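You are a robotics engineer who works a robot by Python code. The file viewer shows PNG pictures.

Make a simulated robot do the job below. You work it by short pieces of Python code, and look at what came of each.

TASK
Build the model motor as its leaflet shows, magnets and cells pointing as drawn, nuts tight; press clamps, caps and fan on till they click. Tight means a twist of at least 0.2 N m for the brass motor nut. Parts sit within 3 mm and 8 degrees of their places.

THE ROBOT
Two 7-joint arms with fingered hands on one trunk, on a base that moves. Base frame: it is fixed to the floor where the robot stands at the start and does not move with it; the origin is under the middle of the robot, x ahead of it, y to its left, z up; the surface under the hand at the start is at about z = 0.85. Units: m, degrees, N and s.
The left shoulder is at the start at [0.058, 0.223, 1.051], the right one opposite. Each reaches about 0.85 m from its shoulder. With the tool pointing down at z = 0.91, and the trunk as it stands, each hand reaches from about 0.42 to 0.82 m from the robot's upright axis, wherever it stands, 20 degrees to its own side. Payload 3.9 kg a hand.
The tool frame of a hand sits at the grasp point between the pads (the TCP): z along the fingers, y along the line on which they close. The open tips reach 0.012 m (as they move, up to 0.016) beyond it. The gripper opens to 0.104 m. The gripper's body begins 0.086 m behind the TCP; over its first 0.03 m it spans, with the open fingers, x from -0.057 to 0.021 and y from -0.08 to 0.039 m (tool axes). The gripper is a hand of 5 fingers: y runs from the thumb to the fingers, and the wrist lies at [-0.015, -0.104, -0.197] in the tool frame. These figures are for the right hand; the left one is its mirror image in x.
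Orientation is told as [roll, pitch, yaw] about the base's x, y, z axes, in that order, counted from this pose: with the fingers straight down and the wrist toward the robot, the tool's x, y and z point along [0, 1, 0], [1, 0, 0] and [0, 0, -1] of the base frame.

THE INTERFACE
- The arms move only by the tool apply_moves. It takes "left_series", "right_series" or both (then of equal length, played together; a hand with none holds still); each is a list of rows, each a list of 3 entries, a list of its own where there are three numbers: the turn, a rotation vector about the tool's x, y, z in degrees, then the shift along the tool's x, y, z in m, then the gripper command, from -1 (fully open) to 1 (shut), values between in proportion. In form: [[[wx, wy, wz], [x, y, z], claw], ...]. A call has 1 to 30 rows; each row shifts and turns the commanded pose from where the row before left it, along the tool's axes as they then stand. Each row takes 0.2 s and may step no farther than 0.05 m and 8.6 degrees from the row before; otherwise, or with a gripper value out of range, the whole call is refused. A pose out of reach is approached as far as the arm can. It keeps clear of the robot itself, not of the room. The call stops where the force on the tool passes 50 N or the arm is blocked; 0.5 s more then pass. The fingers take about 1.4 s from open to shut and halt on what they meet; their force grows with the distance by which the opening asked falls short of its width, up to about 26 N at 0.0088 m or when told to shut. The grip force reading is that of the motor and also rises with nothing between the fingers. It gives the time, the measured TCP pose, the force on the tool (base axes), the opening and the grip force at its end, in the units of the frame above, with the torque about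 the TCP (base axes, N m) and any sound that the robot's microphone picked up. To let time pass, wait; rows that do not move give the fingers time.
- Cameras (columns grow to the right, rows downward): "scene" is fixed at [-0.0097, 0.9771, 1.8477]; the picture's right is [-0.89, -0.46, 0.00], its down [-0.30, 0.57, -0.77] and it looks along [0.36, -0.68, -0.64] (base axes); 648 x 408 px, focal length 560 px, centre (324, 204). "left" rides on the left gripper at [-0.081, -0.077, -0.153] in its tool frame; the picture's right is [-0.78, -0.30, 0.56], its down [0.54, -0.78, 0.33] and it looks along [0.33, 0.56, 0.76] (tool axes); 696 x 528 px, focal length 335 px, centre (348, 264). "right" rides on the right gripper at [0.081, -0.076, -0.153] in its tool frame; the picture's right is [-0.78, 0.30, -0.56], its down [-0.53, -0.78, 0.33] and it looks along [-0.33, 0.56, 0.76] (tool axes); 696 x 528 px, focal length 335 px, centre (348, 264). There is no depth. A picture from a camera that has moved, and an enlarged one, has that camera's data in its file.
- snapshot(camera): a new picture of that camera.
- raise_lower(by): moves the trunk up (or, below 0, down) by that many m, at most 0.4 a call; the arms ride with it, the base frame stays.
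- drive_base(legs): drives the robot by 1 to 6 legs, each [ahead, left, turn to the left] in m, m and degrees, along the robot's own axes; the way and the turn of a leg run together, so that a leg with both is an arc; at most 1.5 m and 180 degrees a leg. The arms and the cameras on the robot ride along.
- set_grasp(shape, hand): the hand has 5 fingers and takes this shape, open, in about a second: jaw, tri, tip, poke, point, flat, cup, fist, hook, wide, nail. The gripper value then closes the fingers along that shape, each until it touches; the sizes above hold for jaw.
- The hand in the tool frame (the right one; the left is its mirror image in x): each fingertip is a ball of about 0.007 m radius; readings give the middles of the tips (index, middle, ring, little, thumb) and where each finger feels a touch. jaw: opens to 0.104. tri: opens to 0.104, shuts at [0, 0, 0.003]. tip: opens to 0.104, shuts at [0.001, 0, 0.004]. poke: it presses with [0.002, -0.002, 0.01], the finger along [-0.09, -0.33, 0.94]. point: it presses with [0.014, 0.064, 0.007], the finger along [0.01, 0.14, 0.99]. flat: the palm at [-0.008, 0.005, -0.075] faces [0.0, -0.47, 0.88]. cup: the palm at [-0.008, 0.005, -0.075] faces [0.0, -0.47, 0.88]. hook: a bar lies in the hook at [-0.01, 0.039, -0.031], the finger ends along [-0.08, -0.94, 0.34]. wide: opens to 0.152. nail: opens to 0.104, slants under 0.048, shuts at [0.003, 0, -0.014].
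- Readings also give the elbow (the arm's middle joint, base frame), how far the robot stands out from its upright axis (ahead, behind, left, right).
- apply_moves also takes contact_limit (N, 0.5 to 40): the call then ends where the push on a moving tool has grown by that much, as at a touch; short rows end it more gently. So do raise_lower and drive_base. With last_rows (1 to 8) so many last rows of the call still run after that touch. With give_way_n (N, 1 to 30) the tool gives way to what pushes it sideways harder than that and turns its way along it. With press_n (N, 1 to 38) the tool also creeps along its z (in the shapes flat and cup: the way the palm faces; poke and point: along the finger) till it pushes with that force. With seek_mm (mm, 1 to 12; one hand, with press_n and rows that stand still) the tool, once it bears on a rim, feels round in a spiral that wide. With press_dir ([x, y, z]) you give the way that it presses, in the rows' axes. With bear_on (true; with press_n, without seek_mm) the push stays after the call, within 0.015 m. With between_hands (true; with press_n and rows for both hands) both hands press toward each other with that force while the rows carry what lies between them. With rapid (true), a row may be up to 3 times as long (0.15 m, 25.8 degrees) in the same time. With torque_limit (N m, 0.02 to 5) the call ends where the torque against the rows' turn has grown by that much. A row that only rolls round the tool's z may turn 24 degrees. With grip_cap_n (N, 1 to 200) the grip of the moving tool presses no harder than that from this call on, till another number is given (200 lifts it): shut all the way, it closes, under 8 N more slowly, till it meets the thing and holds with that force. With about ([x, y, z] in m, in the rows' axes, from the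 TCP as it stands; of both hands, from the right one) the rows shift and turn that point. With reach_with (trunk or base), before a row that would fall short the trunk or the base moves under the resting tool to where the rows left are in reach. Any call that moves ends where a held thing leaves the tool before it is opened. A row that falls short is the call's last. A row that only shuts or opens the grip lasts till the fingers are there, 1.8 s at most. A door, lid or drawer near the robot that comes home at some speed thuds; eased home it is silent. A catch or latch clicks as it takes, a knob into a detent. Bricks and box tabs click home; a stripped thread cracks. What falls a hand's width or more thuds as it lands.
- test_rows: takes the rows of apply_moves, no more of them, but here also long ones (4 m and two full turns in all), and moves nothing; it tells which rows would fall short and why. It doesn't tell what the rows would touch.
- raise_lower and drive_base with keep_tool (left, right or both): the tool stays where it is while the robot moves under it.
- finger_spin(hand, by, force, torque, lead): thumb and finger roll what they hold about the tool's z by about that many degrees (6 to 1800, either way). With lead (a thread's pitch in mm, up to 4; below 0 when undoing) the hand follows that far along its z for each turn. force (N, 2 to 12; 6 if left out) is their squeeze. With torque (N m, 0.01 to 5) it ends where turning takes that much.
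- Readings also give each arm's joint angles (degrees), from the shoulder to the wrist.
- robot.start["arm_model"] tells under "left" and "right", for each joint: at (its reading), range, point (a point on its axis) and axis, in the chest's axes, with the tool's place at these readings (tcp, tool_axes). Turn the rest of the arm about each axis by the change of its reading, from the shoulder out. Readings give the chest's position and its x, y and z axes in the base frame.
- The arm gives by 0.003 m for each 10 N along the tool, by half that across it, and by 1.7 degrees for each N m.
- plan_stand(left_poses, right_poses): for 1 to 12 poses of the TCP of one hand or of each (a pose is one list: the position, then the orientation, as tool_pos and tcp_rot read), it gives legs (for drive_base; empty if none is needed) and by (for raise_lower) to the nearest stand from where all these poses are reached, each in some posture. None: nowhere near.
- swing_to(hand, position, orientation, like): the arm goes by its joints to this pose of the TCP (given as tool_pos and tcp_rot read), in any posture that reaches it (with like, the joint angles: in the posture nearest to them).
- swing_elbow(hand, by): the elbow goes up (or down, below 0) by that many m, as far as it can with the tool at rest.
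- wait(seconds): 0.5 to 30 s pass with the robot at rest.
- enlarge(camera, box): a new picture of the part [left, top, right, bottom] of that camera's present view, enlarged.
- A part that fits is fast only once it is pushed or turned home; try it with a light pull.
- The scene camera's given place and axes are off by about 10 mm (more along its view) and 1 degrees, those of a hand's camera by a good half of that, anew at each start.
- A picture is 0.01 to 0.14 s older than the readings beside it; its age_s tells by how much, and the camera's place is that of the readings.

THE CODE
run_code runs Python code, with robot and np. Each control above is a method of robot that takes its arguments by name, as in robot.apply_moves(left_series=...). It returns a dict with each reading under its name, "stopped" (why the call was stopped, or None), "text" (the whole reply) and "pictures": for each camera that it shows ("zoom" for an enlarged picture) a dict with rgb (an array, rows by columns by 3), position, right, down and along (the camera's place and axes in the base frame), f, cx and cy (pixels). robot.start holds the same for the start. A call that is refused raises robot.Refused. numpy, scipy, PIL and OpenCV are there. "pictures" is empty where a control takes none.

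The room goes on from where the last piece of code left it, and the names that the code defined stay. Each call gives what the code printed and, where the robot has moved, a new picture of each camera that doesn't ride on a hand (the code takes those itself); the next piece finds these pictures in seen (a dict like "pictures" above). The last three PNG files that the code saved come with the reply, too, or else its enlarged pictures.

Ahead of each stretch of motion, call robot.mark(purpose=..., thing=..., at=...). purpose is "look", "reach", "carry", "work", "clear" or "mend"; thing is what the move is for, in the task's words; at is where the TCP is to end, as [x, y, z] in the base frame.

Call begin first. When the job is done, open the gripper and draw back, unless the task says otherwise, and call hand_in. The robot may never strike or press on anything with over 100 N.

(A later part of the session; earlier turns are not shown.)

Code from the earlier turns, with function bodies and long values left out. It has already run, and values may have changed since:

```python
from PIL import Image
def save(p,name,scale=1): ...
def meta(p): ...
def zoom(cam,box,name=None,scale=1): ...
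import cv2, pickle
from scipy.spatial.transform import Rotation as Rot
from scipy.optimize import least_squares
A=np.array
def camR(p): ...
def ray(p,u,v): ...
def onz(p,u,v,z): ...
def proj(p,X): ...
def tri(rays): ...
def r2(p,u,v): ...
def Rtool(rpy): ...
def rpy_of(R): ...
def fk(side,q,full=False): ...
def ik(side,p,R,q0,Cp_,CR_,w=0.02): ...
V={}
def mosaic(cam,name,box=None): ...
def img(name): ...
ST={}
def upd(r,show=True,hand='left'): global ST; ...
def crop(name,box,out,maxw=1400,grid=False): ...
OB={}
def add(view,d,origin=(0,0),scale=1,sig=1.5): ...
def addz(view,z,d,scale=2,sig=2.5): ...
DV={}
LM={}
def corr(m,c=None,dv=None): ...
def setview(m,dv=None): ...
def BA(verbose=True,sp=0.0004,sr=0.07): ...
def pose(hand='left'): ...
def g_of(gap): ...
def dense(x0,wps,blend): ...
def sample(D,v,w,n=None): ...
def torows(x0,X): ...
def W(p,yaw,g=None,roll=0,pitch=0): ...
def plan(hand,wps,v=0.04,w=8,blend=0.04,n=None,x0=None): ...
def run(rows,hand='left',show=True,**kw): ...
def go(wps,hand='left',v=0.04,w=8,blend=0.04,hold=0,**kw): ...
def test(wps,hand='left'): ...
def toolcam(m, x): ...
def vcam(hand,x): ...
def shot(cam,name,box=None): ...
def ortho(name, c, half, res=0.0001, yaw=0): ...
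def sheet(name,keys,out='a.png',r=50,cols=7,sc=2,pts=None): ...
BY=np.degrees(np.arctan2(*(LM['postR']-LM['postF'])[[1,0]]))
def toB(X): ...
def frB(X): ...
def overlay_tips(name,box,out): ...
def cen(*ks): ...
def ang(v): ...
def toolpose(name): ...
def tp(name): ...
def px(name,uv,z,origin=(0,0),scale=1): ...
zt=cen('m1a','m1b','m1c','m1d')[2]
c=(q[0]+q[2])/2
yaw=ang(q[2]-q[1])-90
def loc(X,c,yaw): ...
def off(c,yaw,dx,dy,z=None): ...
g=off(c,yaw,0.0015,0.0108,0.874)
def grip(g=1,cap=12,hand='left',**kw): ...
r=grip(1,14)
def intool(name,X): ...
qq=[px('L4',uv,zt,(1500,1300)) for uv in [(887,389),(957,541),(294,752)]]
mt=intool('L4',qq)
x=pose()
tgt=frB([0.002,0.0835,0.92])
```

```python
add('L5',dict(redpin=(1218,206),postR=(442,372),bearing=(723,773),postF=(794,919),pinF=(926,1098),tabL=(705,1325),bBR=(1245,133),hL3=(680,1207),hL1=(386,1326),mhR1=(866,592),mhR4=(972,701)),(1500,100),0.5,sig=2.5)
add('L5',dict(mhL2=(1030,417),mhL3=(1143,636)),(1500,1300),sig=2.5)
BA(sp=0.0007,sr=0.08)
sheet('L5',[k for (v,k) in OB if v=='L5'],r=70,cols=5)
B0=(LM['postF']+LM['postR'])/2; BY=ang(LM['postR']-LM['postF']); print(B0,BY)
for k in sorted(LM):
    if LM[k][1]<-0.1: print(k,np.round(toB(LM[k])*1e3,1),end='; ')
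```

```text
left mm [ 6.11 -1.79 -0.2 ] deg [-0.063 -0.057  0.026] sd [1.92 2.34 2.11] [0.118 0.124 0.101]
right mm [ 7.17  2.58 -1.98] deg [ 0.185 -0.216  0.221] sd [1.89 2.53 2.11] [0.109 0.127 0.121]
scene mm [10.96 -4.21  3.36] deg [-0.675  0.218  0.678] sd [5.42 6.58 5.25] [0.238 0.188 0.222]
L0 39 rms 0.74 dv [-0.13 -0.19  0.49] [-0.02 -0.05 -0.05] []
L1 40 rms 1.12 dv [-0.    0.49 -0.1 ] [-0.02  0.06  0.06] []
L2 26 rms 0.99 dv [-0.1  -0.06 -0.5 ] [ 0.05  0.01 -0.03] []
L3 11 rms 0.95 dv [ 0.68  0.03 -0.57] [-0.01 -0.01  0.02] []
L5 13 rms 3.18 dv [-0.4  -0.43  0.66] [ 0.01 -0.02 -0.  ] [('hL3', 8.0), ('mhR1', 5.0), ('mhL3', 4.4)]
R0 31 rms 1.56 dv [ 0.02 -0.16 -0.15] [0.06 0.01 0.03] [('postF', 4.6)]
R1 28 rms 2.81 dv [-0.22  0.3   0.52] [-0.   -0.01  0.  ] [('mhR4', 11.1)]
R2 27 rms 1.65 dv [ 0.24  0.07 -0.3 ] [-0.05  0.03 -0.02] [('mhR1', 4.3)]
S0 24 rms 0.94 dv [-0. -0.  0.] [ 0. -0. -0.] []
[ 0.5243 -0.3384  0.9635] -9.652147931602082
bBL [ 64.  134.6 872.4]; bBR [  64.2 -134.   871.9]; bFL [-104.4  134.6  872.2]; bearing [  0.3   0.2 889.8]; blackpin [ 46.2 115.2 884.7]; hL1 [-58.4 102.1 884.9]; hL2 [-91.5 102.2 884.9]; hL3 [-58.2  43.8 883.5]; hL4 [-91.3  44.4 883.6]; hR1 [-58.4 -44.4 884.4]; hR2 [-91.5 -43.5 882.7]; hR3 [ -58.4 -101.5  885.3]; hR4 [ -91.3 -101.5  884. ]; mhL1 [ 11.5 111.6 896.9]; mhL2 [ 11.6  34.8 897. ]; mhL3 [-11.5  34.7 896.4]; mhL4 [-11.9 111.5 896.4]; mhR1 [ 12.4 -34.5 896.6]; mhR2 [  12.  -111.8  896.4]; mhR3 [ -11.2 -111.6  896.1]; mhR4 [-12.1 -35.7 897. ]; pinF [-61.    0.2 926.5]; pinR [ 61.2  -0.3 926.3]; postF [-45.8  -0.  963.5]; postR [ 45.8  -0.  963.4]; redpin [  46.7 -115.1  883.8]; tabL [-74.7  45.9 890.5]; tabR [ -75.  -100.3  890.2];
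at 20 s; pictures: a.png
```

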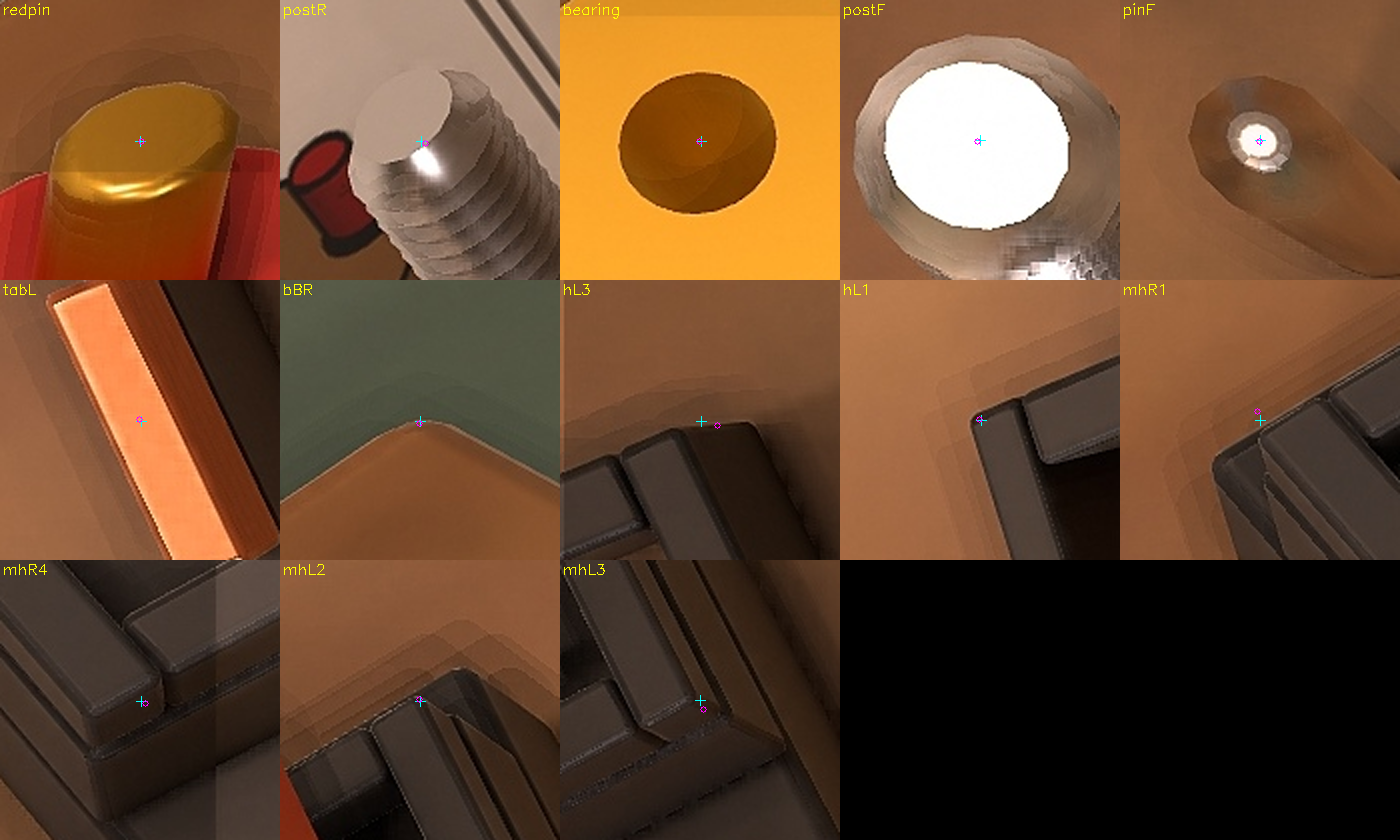

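```python
SH={}
def sheet(name,keys,out='a.png',r=50,cols=7,sc=2,pts=None,gamma=1.0):
    tl=[]; SH.clear(); SH['_']=(name,sc); im=img(name)
    for k in keys:
        X=LM[k] if pts is None or k not in pts else pts[k]
        u,v=proj(V[name],X)[0]; u0,v0=int(round(u))-r,int(round(v))-r
        if u0<0 or v0<0 or u0+2*r>im.shape[1] or v0+2*r>im.shape[0] or im[v0+r,u0+r].sum()==0: continue
        t=cv2.resize(np.ascontiguousarray(im[v0:v0+2*r,u0:u0+2*r]),None,fx=sc,fy=sc,interpolation=cv2.INTER_CUBIC)
        if gamma!=1: t=(255*(t/255.)**gamma).astype(np.uint8)
        cv2.drawMarker(t,(int((u-u0)*sc),int((v-v0)*sc)),(0,255,255),cv2.MARKER_CROSS,10,1)
        cv2.putText(t,k,(2,14),0,0.5,(255,255,0),1); i=len(tl); SH[k]=(u0-(i%cols)*2*r,v0-(i//cols)*2*r); tl.append(t)
    cols=min(cols,len(tl))
    while len(tl)%cols: tl.append(np.zeros_like(tl[0]))
    Image.fromarray(np.vstack([np.hstack(tl[i:i+cols]) for i in range(0,len(tl),cols)])).save(out)
def suv(k,xy): return SH[k][0]+xy[0]/SH['_'][1],SH[k][1]+xy[1]/SH['_'][1]
def pick(sig=1.5,**d):
    for k,xy in d.items(): OB[(SH['_'][0],k)]=(*suv(k,xy),sig)
sheet('L5',[k for (v,k) in OB if v=='L5'],r=70,cols=5,out='tmp.jpg')
pick(redpin=(141,139),postR=(402,117),bearing=(697,143),postF=(977,145),pinF=(1258,140))
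pick(sig=3,hL3=(682,429),hL1=(971,417),mhR1=(1259,432),mhR4=(90,717),mhL2=(415,697),mhL3=(692,702))
BA(sp=0.0007,sr=0.08)
B0=(LM['postF']+LM['postR'])/2; BY=ang(LM['postR']-LM['postF']); print(B0,BY)
for k in sorted(LM):
    if LM[k][1]<-0.1: print(k,np.round(toB(LM[k])*1e3,1),end='; ')
zt=np.mean([LM[k][2] for k in ('m1a','m1b','m1c','m1d')])
mt=intool('L4',[px('L4',uv,zt,(1500,1300)) for uv in [(887,389),(957,541),(294,752)]])
def fromtool(name,T): p,R=toolpose(name); return A(T)@R.T+p
print(); print(toB(fromtool('L5',mt))*1e3, tp('L5'))
```

```text
left mm [ 6.04 -1.62  0.45] deg [-0.066 -0.03  -0.036] sd [1.91 2.33 2.09] [0.116 0.123 0.099]
right mm [ 6.77  2.44 -1.66] deg [ 0.21  -0.198  0.197] sd [1.87 2.51 2.1 ] [0.109 0.126 0.119]
scene mm [10.85 -3.42  2.95] deg [-0.654  0.209  0.628] sd [5.42 6.54 5.22] [0.236 0.189 0.222]
L0 39 rms 0.74 dv [-0.19 -0.18  0.46] [-0.02 -0.04 -0.05] []
L1 40 rms 1.14 dv [ 0.01  0.51 -0.06] [-0.01  0.06  0.05] []
L2 26 rms 0.99 dv [-0.13 -0.05 -0.41] [ 0.06  0.01 -0.04] []
L3 11 rms 0.93 dv [ 0.65 -0.03 -0.49] [-0.02 -0.01  0.02] []
L5 13 rms 1.5 dv [-0.31 -0.4   0.45] [-0.01 -0.01  0.02] []
R0 31 rms 1.56 dv [ 0.04 -0.16 -0.24] [0.05 0.02 0.03] [('postF', 4.5)]
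R1 28 rms 1.9 dv [-0.18  0.27  0.62] [ 0.02 -0.02  0.  ] [('mhR4', 5.4)]
R2 27 rms 1.3 dv [ 0.19  0.1  -0.29] [-0.06  0.02 -0.02] []
S0 24 rms 0.91 dv [-0. -0.  0.] [ 0. -0. -0.] []
[ 0.5247 -0.338   0.9636] -9.591032636238657
bBL [ 64.1 134.4 872.3]; bBR [  64.1 -134.   871.8]; bFL [-104.3  134.6  872. ]; bearing [  0.1   0.2 889.7]; blackpin [ 46.2 115.  884.6]; hL1 [-58.3 102.  884.7]; hL2 [-91.4 102.1 884.8]; hL3 [-58.2  44.2 884.2]; hL4 [-91.2  44.4 883.5]; hR1 [-58.5 -44.3 884.3]; hR2 [-91.6 -43.4 882.6]; hR3 [ -58.6 -101.4  885.2]; hR4 [ -91.5 -101.4  883.9]; mhL1 [ 11.6 111.5 896.7]; mhL2 [ 11.5  34.7 896.9]; mhL3 [-11.4  34.6 896.4]; mhL4 [-11.9 111.4 896.3]; mhR1 [ 11.8 -34.3 896. ]; mhR2 [  11.8 -111.8  896.3]; mhR3 [ -11.4 -111.5  896. ]; mhR4 [-11.6 -34.2 896. ]; pinF [-61.    0.2 926.4]; pinR [ 61.2  -0.3 926.2]; postF [-46.   -0.  963.4]; postR [ 46.   -0.  963.8]; redpin [  46.4 -115.1  883.7]; tabL [-74.7  45.7 890.3]; tabR [ -75.1 -100.2  890.2]; 
[[  9.1343  39.0838 920.4128]
 [ -6.1847  39.106  920.3559]
 [  9.4474 108.799  920.8957]] [ 0.5436 -0.256   0.9198  0.2596 -0.0924 -9.3028]
at 20 s; pictures: none, as the robot has not moved
```

```python
def rB(d): return Rot.from_euler('z',BY,degrees=True).apply(A(d,float))
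def rel(ds,hand='left',**kw):
    # ds: list of (dx,dy,dz in mm in the motor board's axes, droll, dpitch, dyaw, g), each counted from the start
    x=pose(hand); wps=[]
    for d in ds:
        d=list(d)+[0,0,0,None][len(d)-3:]
        wps.append(list(x[:3]+rB(d[:3])*1e-3)+list(x[3:]+A(d[3:6],float))+[d[6]])
    return go(wps,hand,**kw)
rel([(-1.55,-0.95,-10,-0.2,0,0.25)],v=0.006,hold=1)
shot('left','L6',[232,176,580,440]); 
keys=['bearing','postF','pinF','mhL2','mhL3','mhR1','mhR4','tabL','hL1','hL3']
sheet('L6',keys,r=70,cols=5,gamma=0.7); print(tp('L6'))
crop('L6',[1500,1300,2800,2400],'b.png',1300)
```

```text
t=21.2 stop=None pos=[0.5405, -0.2581, 0.9111] rot=[0.3, -0.2, -9.3] F=[0.2, -0.6, -1.0] T=[-0.03, -0.02, -0.01] gap=0.0097 grip=14.8 q=[98.7, 22.5, -78.3, 98.3, 55.4, -89.4, 69.8]
   > left_touch: [[-0.0094, 0.0067, 0.004], [0.0082, 0.0072, 0.0041], -, -, [-0.0008, -0.0092, 0.0031]]
   > left joints allow a turn about the tool's z of: [140.0, -120.0]
[ 0.5397 -0.2564  0.9112  0.282  -0.1564 -9.3166]
b.png origin [1500, 1300] scale 1.0
at 21 s; pictures: scene, a.png, b.png
```

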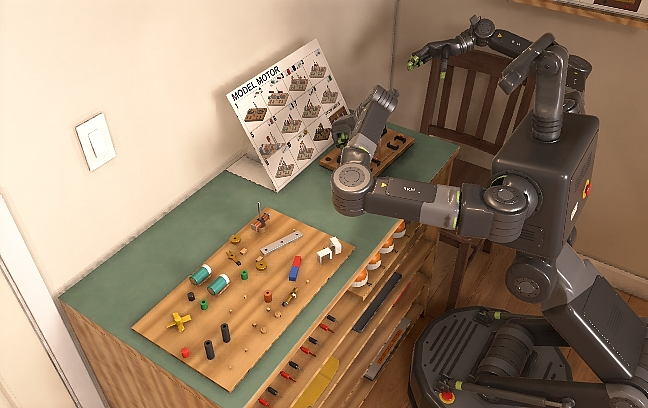

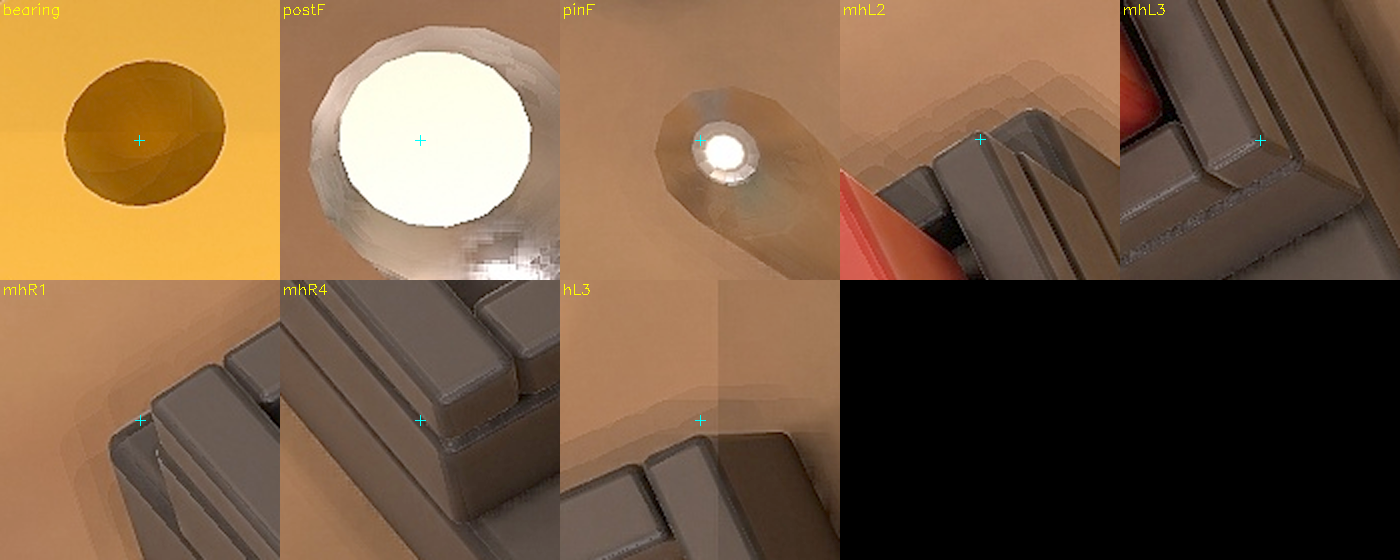

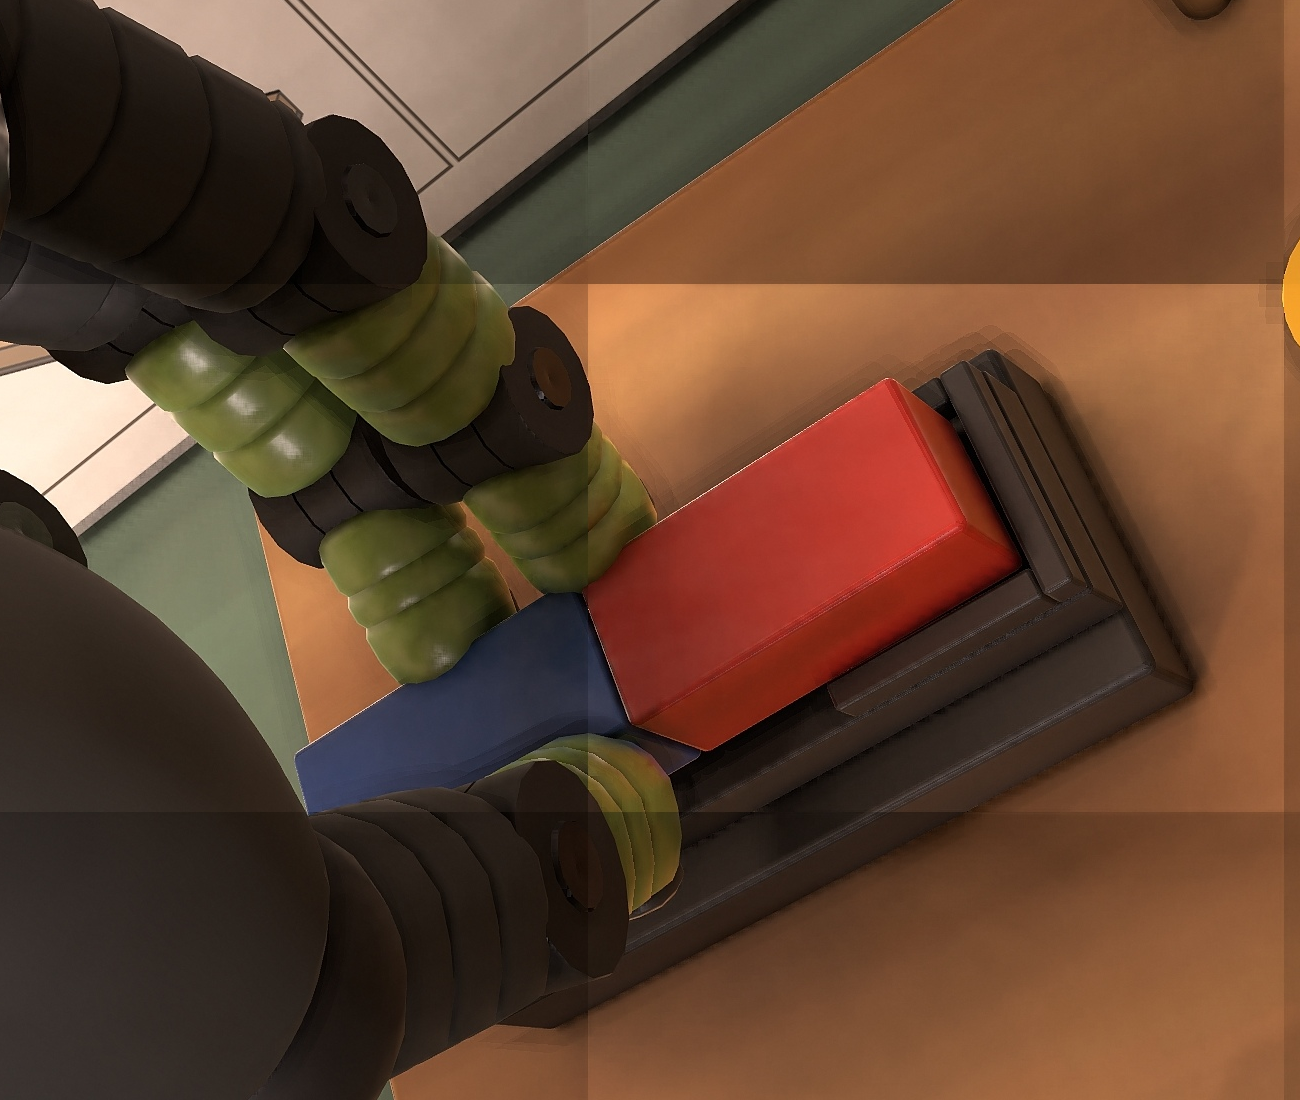

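```python
pick(bearing=(145,133),postF=(435,139),pinF=(725,153)); pick(sig=3,mhL2=(981,132),mhL3=(1256,139),mhR1=(151,405),mhR4=(441,404),hL3=(705,435))
def resect(name,sp=0.0008,sr=0.1,show=True):
    m=V[name]; ob=[(k,o) for (v,k),o in OB.items() if v==name and k in LM]; X=A([LM[k] for k,_ in ob]); uv=A([o[:2] for _,o in ob]); sg=A([o[2] for _,o in ob])
    def e(d):
        setview(m,d); return proj(m,X)-uv
    s=least_squares(lambda d:np.r_[(e(d)/sg[:,None]).ravel(),d[:3]/sp,d[3:]/np.radians(sr)],np.zeros(6),x_scale=1e-3,loss='soft_l1',f_scale=2)
    r=e(s.x); DV[name]=s.x
    if show: print(name,'dv',np.round(s.x[:3]*1e3,2),np.round(np.degrees(s.x[3:]),2),{k:round(float(a),1) for (k,_),a in zip(ob,np.linalg.norm(r,axis=1))})
resect('L6'); print(tp('L6'))
def fitobj(obs,x0,prior=(5,5,5,5,5,5),show=True):
    # obs: (view, object point mm, (u,v)); x = board-frame mm and roll,pitch,yaw
    def Wd(x,P): return frB((Rot.from_euler('xyz',x[3:],degrees=True).apply(A(P,float))+x[:3])*1e-3)
    def e(x): return A([proj(V[v],Wd(x,P))[0]-uv for v,P,uv in obs])
    s=least_squares(lambda x:np.r_[e(x).ravel()/2,(x-x0)/A(prior)],A(x0,float))
    sd=np.sqrt(np.diag(np.linalg.inv(s.jac.T@s.jac)))
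    if show: print('fit',np.round(s.x,2),'sd',np.round(sd,2),'res',np.round(np.linalg.norm(e(s.x),axis=1),1))
    return s.x
o=A([1500,1300])
ob=[('L6',P,o+uv) for P,uv in [((7.8,-34.8,5.8),(889,378)),((-7.8,-34.8,5.8),(963,520)),((7.8,34.8,5.8),(295,754)),((-7.8,-34.8,-5.8),(1020,562)),((-7.8,0,5.8),(633,724)),((-7.8,0,-5.8),(708,751)),((7.8,0,5.8),(584,595))]]
fitobj(ob,A([0,73,906,0,0,0]),(5,5,1,5,5,5))
shot('right','R3',[0,176,232,352])
crop('R3',[400,1450,1200,2100],'a.png',1400)
```

```text
L6 dv [ 0.78  0.25 -1.84] [ 0.03  0.01 -0.01] {'bearing': 0.3, 'postF': 0.3, 'pinF': 0.8, 'mhL2': 2.3, 'mhL3': 2.1, 'mhR1': 1.3, 'mhR4': 2.1, 'hL3': 0.4}
[ 0.5404 -0.2561  0.9094  0.3084 -0.1388 -9.3229]
fit [ -1.33  72.85 903.5    2.04   2.03   2.34] sd [0.27 0.27 0.54 0.52 0.76 0.29] res [ 2.7  3.7  9.3  0.8  3.6  8.6 15.9]
a.png origin [400, 1450] scale 1.75
at 21 s; pictures: a.png
```

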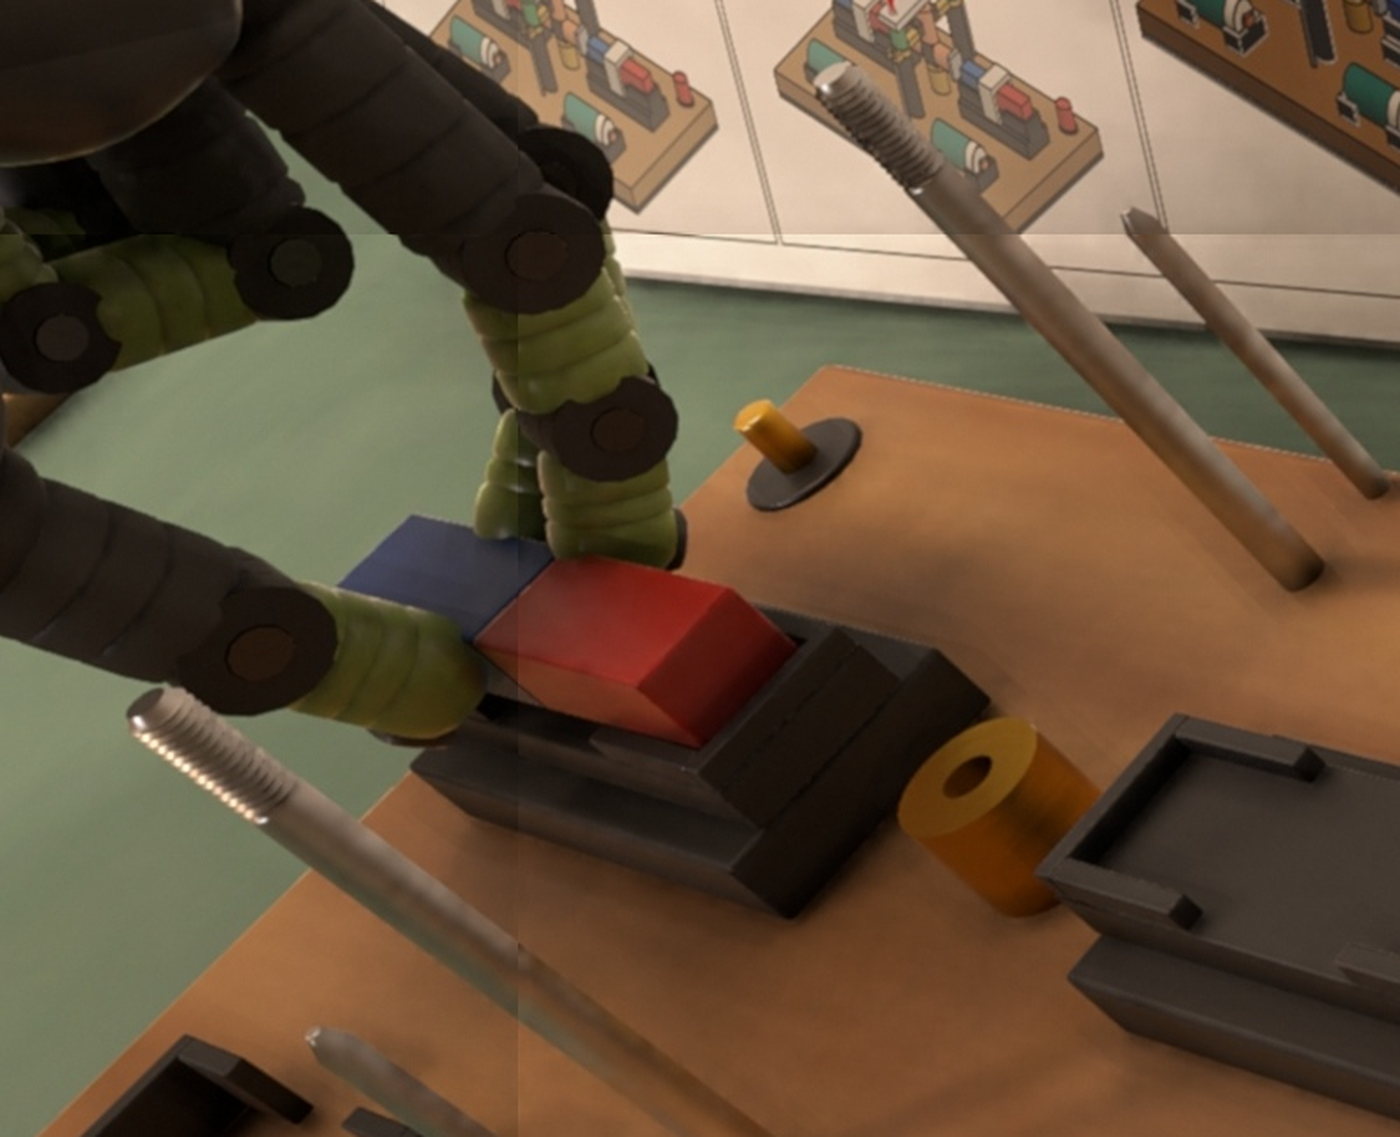

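```python
add('R3',dict(postR=(836,77),postF=(150,709),pinF=(313,1035),pinR=(1128,214),blackpin=(755,415),bearing=(967,776)),(400,1450),1.75)
resect('R3')
o2=A([400,1450])
ob=ob[:6]+[('R3',P,o2+A(uv)/1.75) for P,uv in [((7.8,-34.8,5.8),(728,587)),((-7.8,-34.8,5.8),(638,684)),((-7.8,-34.8,-5.8),(700,746)),((7.8,34.8,5.8),(411,516)),((-7.8,0,5.8),(475,642))]]
x=fitobj(ob,A([0,73,906,0,0,0]),(5,5,5,5,5,5))
```

```text
R3 dv [-0.81  0.63  0.15] [0.03 0.02 0.18] {'postR': 2.9, 'postF': 0.5, 'pinF': 0.5, 'pinR': 1.2, 'blackpin': 0.5, 'bearing': 0.7}
fit [ -1.3   72.54 904.2    1.92   1.21   1.92] sd [0.12 0.12 0.21 0.27 0.68 0.19] res [4.5 4.  4.2 2.6 2.  9.3 2.6 1.4 1.9 3.1 2. ]
at 21 s; pictures: none, as the robot has not moved
```

```python
rel([(1.6,0.4,0,-1.5,0,-1.7),(1.6,0.4,-7,-1.5,0,-1.7)],v=0.002,blend=0.001,contact_limit=4)
z=zoom('left',[270,230,470,382],'a.png',2)
z=zoom('right',[80,270,180,346],'b.png',2)
```

```text
t=22.8 stop=stopped in row 6 (left hand): the force on the tool changed by as much as was asked; the commanded pose now lies on the row's line, as far along as the tool got pos=[0.5435, -0.2577, 0.9079] rot=[-1.4, -0.2, -10.6] F=[-0.8, 0.9, 0.8] T=[0.06, -0.02, -0.04] gap=0.0098 grip=14.2 q=[97.6, 23.7, -77.5, 98.5, 55.3, -87.0, 68.6]
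   > left_touch: [[-0.0098, 0.0075, 0.0046], [0.0088, 0.0066, 0.0049], -, -, [-0.0007, -0.0081, 0.0032]]
   > left joints allow a turn about the tool's z of: [140.0, -120.0]
   > stopped in row 6 (left hand): the force on the tool changed by as much as was asked; the commanded pose now lies on the row's line, as far along as the tool got
at 23 s; pictures: scene, a.png, b.png
```

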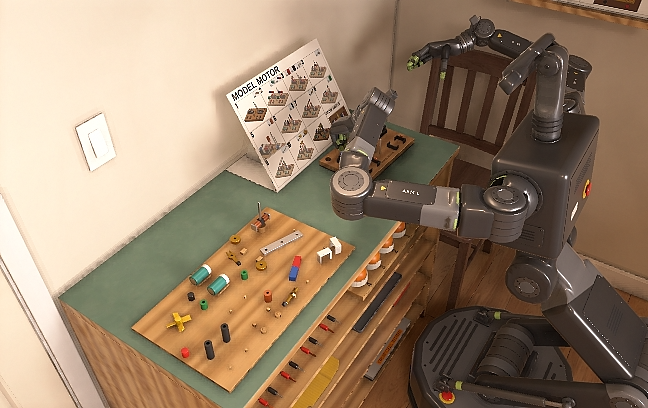

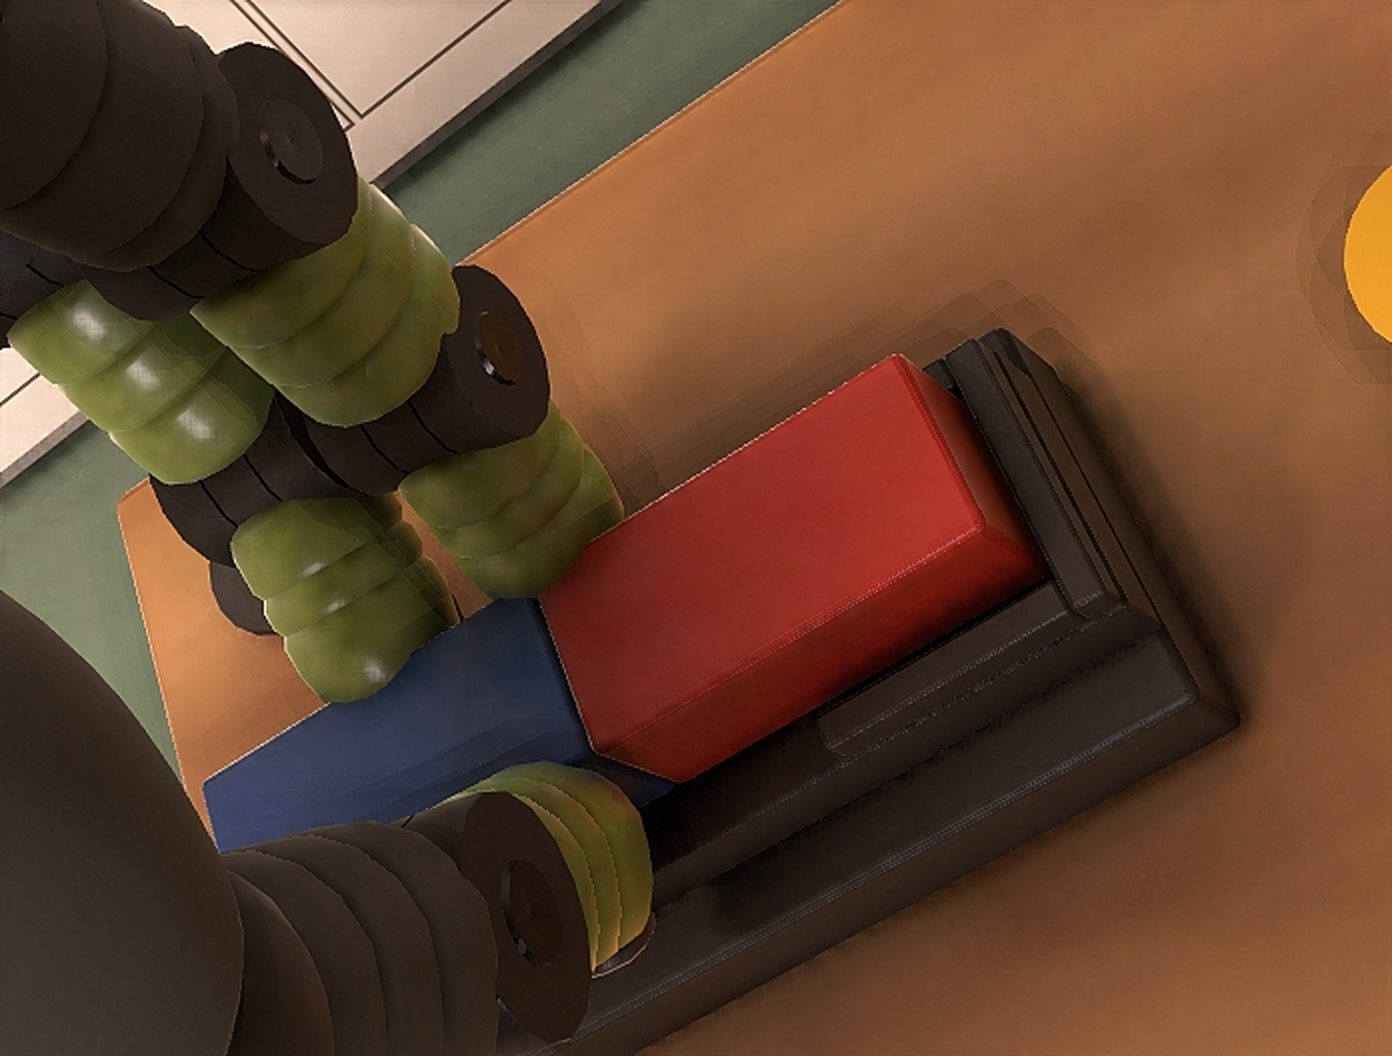

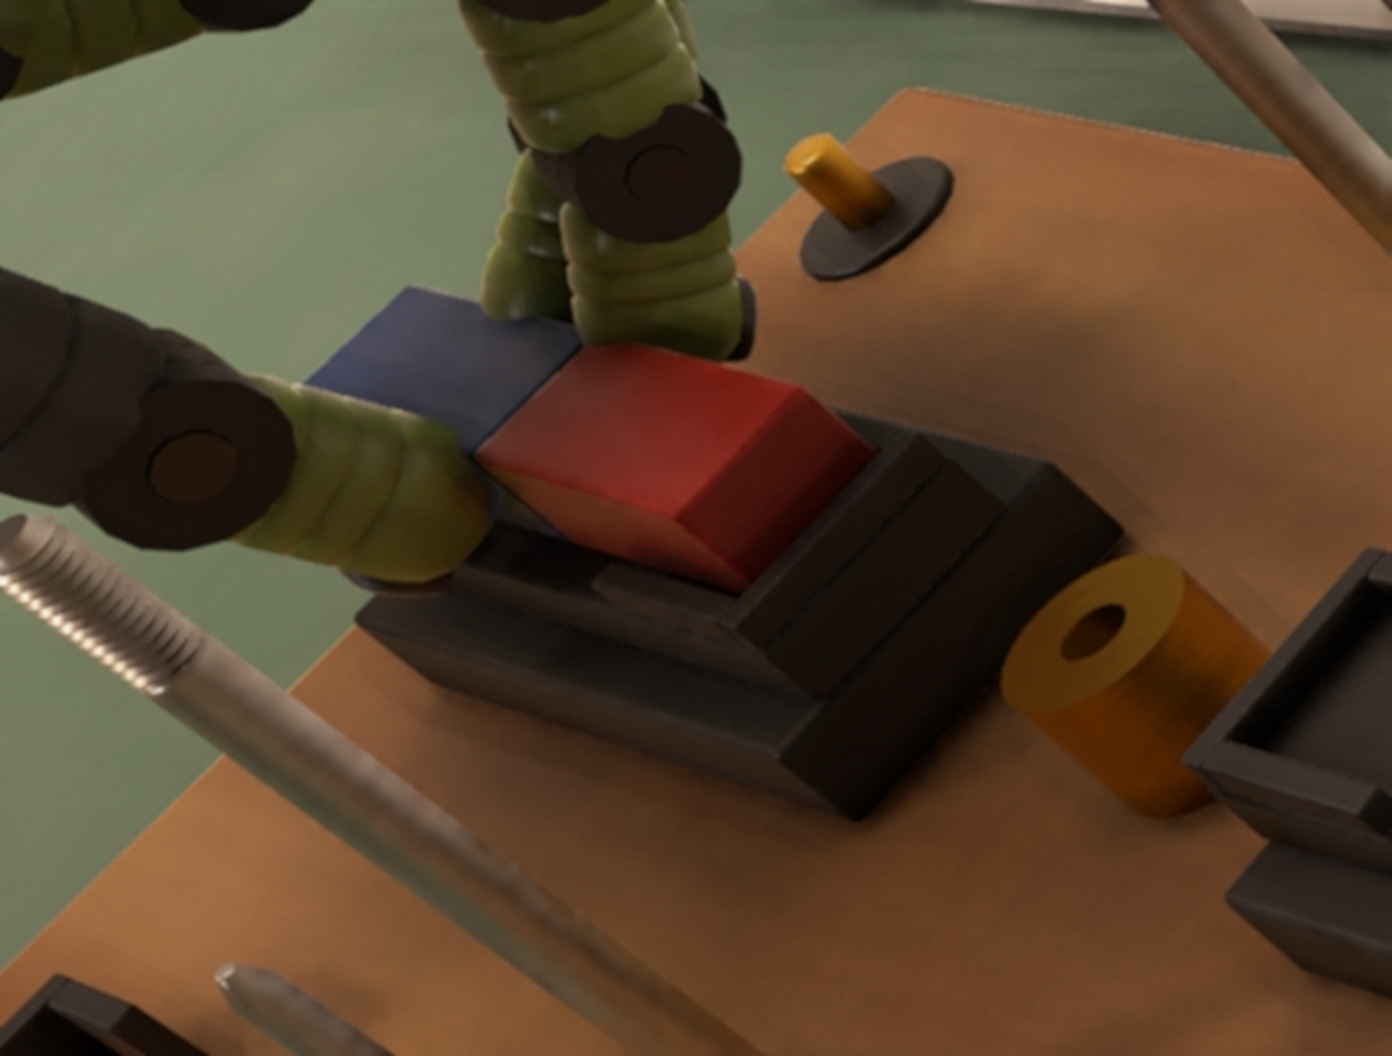

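```python
shot('left','L7',[232,176,580,440]); shot('right','R4',[0,176,232,440])
def autoobs(name,ref,keys,r=28,s=30,thr=0.75,show=True):
    # find landmarks again by patches of an earlier, similar view
    im=img(name); ir=img(ref); res={}
    for k in keys:
        if (ref,k) not in OB: continue
        X=LM[k]; ur=A(OB[(ref,k)][:2]); un=proj(V[name],X)[0]
        Q=A([X+[a,b,0] for a,b in [(-.003,-.003),(.003,-.003),(.003,.003),(-.003,.003)]])
        a=proj(V[ref],Q)-proj(V[ref],X)+ur; u0=np.round(un).astype(int); b=proj(V[name],Q)-un+[r,r]
        if u0.min()<r+s or u0[0]+r+s>=im.shape[1] or u0[1]+r+s>=im.shape[0]: continue
        H=cv2.getPerspectiveTransform(np.float32(b),np.float32(a))
        T=cv2.warpPerspective(np.ascontiguousarray(ir),H,(2*r+1,2*r+1),flags=cv2.INTER_CUBIC|cv2.WARP_INVERSE_MAP)
        S=np.ascontiguousarray(im[u0[1]-r-s:u0[1]+r+s+1,u0[0]-r-s:u0[0]+r+s+1])
        if S.min(axis=2).max()==0: continue
        def ft(I):
            g=cv2.GaussianBlur(np.log(I.astype(np.float32)+12),(0,0),1.5); return np.sqrt((cv2.Sobel(g,-1,1,0)**2+cv2.Sobel(g,-1,0,1)**2).sum(2))**0.5
        M=cv2.matchTemplate(ft(S),ft(T)[3:-3,3:-3],cv2.TM_CCOEFF_NORMED); _,mx,_,l=cv2.minMaxLoc(M)
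        res[k]=round(mx,2)
        if mx>thr and 0<l[0]<M.shape[1]-1 and 0<l[1]<M.shape[0]-1:
            sx=lambda p,q,w:0.5*(p-w)/(p-2*q+w)
            OB[(name,k)]=(u0[0]-s-3+l[0]+sx(*M[l[1],l[0]-1:l[0]+2]),u0[1]-s-3+l[1]+sx(*M[l[1]-1:l[1]+2,l[0]]),OB[(ref,k)][2])
    if show: print('ncc',res)
BK=[k for k in LM if LM[k][1]<-0.1]
autoobs('L7','L6',BK,r=50,s=40,thr=0.6); resect('L7'); print(tp('L7'))
autoobs('R4','R2',BK,thr=0.7); resect('R4')
zl=zoom('left',[270,230,470,382]); zr=zoom('right',[80,270,180,346])
def z2m(z,name,uv,scale=2): m=V[name]; return (A(uv,float)/scale-[z['cx'],z['cy']])/z['f']*m['f']+[m['cx'],m['cy']]
ob=[('L7',P,z2m(zl,'L7',uv)) for P,uv in [((7.8,-34.8,5.8),(897,352)),((-7.8,-34.8,5.8),(983,525)),((7.8,34.8,5.8),(203,781)),((-7.8,-34.8,-5.8),(1047,575)),((-7.8,0,5.8),(597,751))]]
ob+=[('R4',P,z2m(zr,'R4',uv)) for P,uv in [((7.8,-34.8,5.8),(801,388)),((-7.8,-34.8,5.8),(677,517)),((7.8,34.8,5.8),(408,286)),((-7.8,0,5.8),(477,457))]]
x=fitobj(ob,A([0,73,902,0,0,0]))
Image.new('RGB',(8,8)).save('a.png')
```

```text
ncc {'bearing': 0.96, 'hL3': 0.92, 'mhL2': 0.82, 'mhL3': 0.79, 'pinF': 0.85, 'postF': 0.98, 'mhR1': 0.82, 'mhR4': 0.7}
L7 dv [ 0.13 -0.63 -1.09] [-0.07  0.   -0.03] {'bearing': 0.3, 'hL3': 1.0, 'mhL2': 1.4, 'mhL3': 2.5, 'pinF': 0.9, 'postF': 0.7, 'mhR1': 1.3, 'mhR4': 1.3}
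[  0.543   -0.2566   0.9063  -1.5265  -0.2558 -10.5653]
ncc {'bBL': 0.96, 'bFL': 0.96, 'bearing': 0.96, 'blackpin': 0.98, 'hL1': 0.99, 'hL2': 0.98, 'hL4': 0.98, 'mhL1': 0.58, 'mhL2': 0.88, 'mhL3': 0.33, 'mhL4': 0.37, 'pinF': 0.91, 'pinR': 0.93, 'postF': 0.46, 'postR': 0.67, 'tabL': 0.95, 'tabR': 0.98, 'hR1': 0.99, 'hR2': 0.97, 'hR3': 0.99, 'hR4': 0.95, 'mhR1': 0.98, 'mhR2': 0.98, 'mhR3': 0.95, 'mhR4': 0.98}
R4 dv [-1.46  1.07  0.06] [0.   0.03 0.09] {'bBL': 1.2, 'bFL': 0.4, 'bearing': 1.0, 'blackpin': 1.1, 'hL1': 1.9, 'hL2': 0.4, 'hL4': 1.8, 'mhL2': 1.0, 'pinF': 0.6, 'pinR': 2.0, 'tabL': 3.1, 'tabR': 0.6, 'hR1': 0.1, 'hR2': 0.5, 'hR3': 0.6, 'hR4': 0.5, 'mhR1': 0.7, 'mhR2': 0.6, 'mhR3': 0.4, 'mhR4': 1.2}
fit [  0.77  72.83 901.24   1.01   1.38  -0.06] sd [0.15 0.13 0.22 0.3  0.83 0.19] res [3.6 1.6 0.8 5.  4.4 2.2 0.9 2.3 2. ]
at 23 s; pictures: a.png
```

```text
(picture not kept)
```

```python
zt=np.mean([LM[k][2] for k in ('m1a','m1b','m1c','m1d')])
q=[px('L0',uv,zt,(2500,500)) for uv in [(360,1147),(603,897),(668,937),(425,1188)]]
c=np.mean(q,0); yaw=ang(q[0]+q[3]-q[1]-q[2])-90; print(c,yaw)
x=pose()
robot.mark(purpose='clear',thing='magnet',at=[x[0],x[1],0.96])
grip(g_of(0.026),14)
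robot.mark(purpose='reach',thing='magnet',at=[c[0],c[1],0.873])
go([W([x[0],x[1],0.975],BY),W([c[0],c[1],0.975],yaw,g_of(0.032)),W([c[0],c[1],0.895],yaw)],blend=0.05,hold=1)
shot('left','L8',[232,88,580,440]); print(tp('L8'))
crop('L8',[1400,700,3480,2640],'a.png',1600)
z=zoom('right',[80,270,180,346],'b.png',2)
```

```text
[0.4647 0.1873 0.874 ] 17.50668584228403
t=24.4 stop=None pos=[0.5436, -0.2577, 0.9077] rot=[-1.5, -0.1, -10.5] F=[0.5, -0.1, 0.6] T=[-0.02, 0.03, -0.01] gap=0.0276 grip=0.0 q=[97.5, 23.7, -77.5, 98.5, 55.3, -87.0, 68.7]
   > left joints allow a turn about the tool's z of: [140.0, -120.0]
t=28.1 stop=None pos=[0.4673, 0.1861, 0.8967] rot=[-0.3, 0.0, 16.9] F=[-0.1, -0.1, -0.1] T=[0.05, -0.01, 0.01] gap=0.0307 grip=0.1 q=[86.7, 92.6, -69.7, 119.5, 65.2, -73.1, 53.8]
   > left joints allow a turn about the tool's z of: [200.0, -130.0]
[ 0.4656  0.1879  0.8954 -0.2255  0.087  16.8905]
a.png origin [1400, 700] scale 0.7692
at 28 s; pictures: scene, a.png, b.png
```

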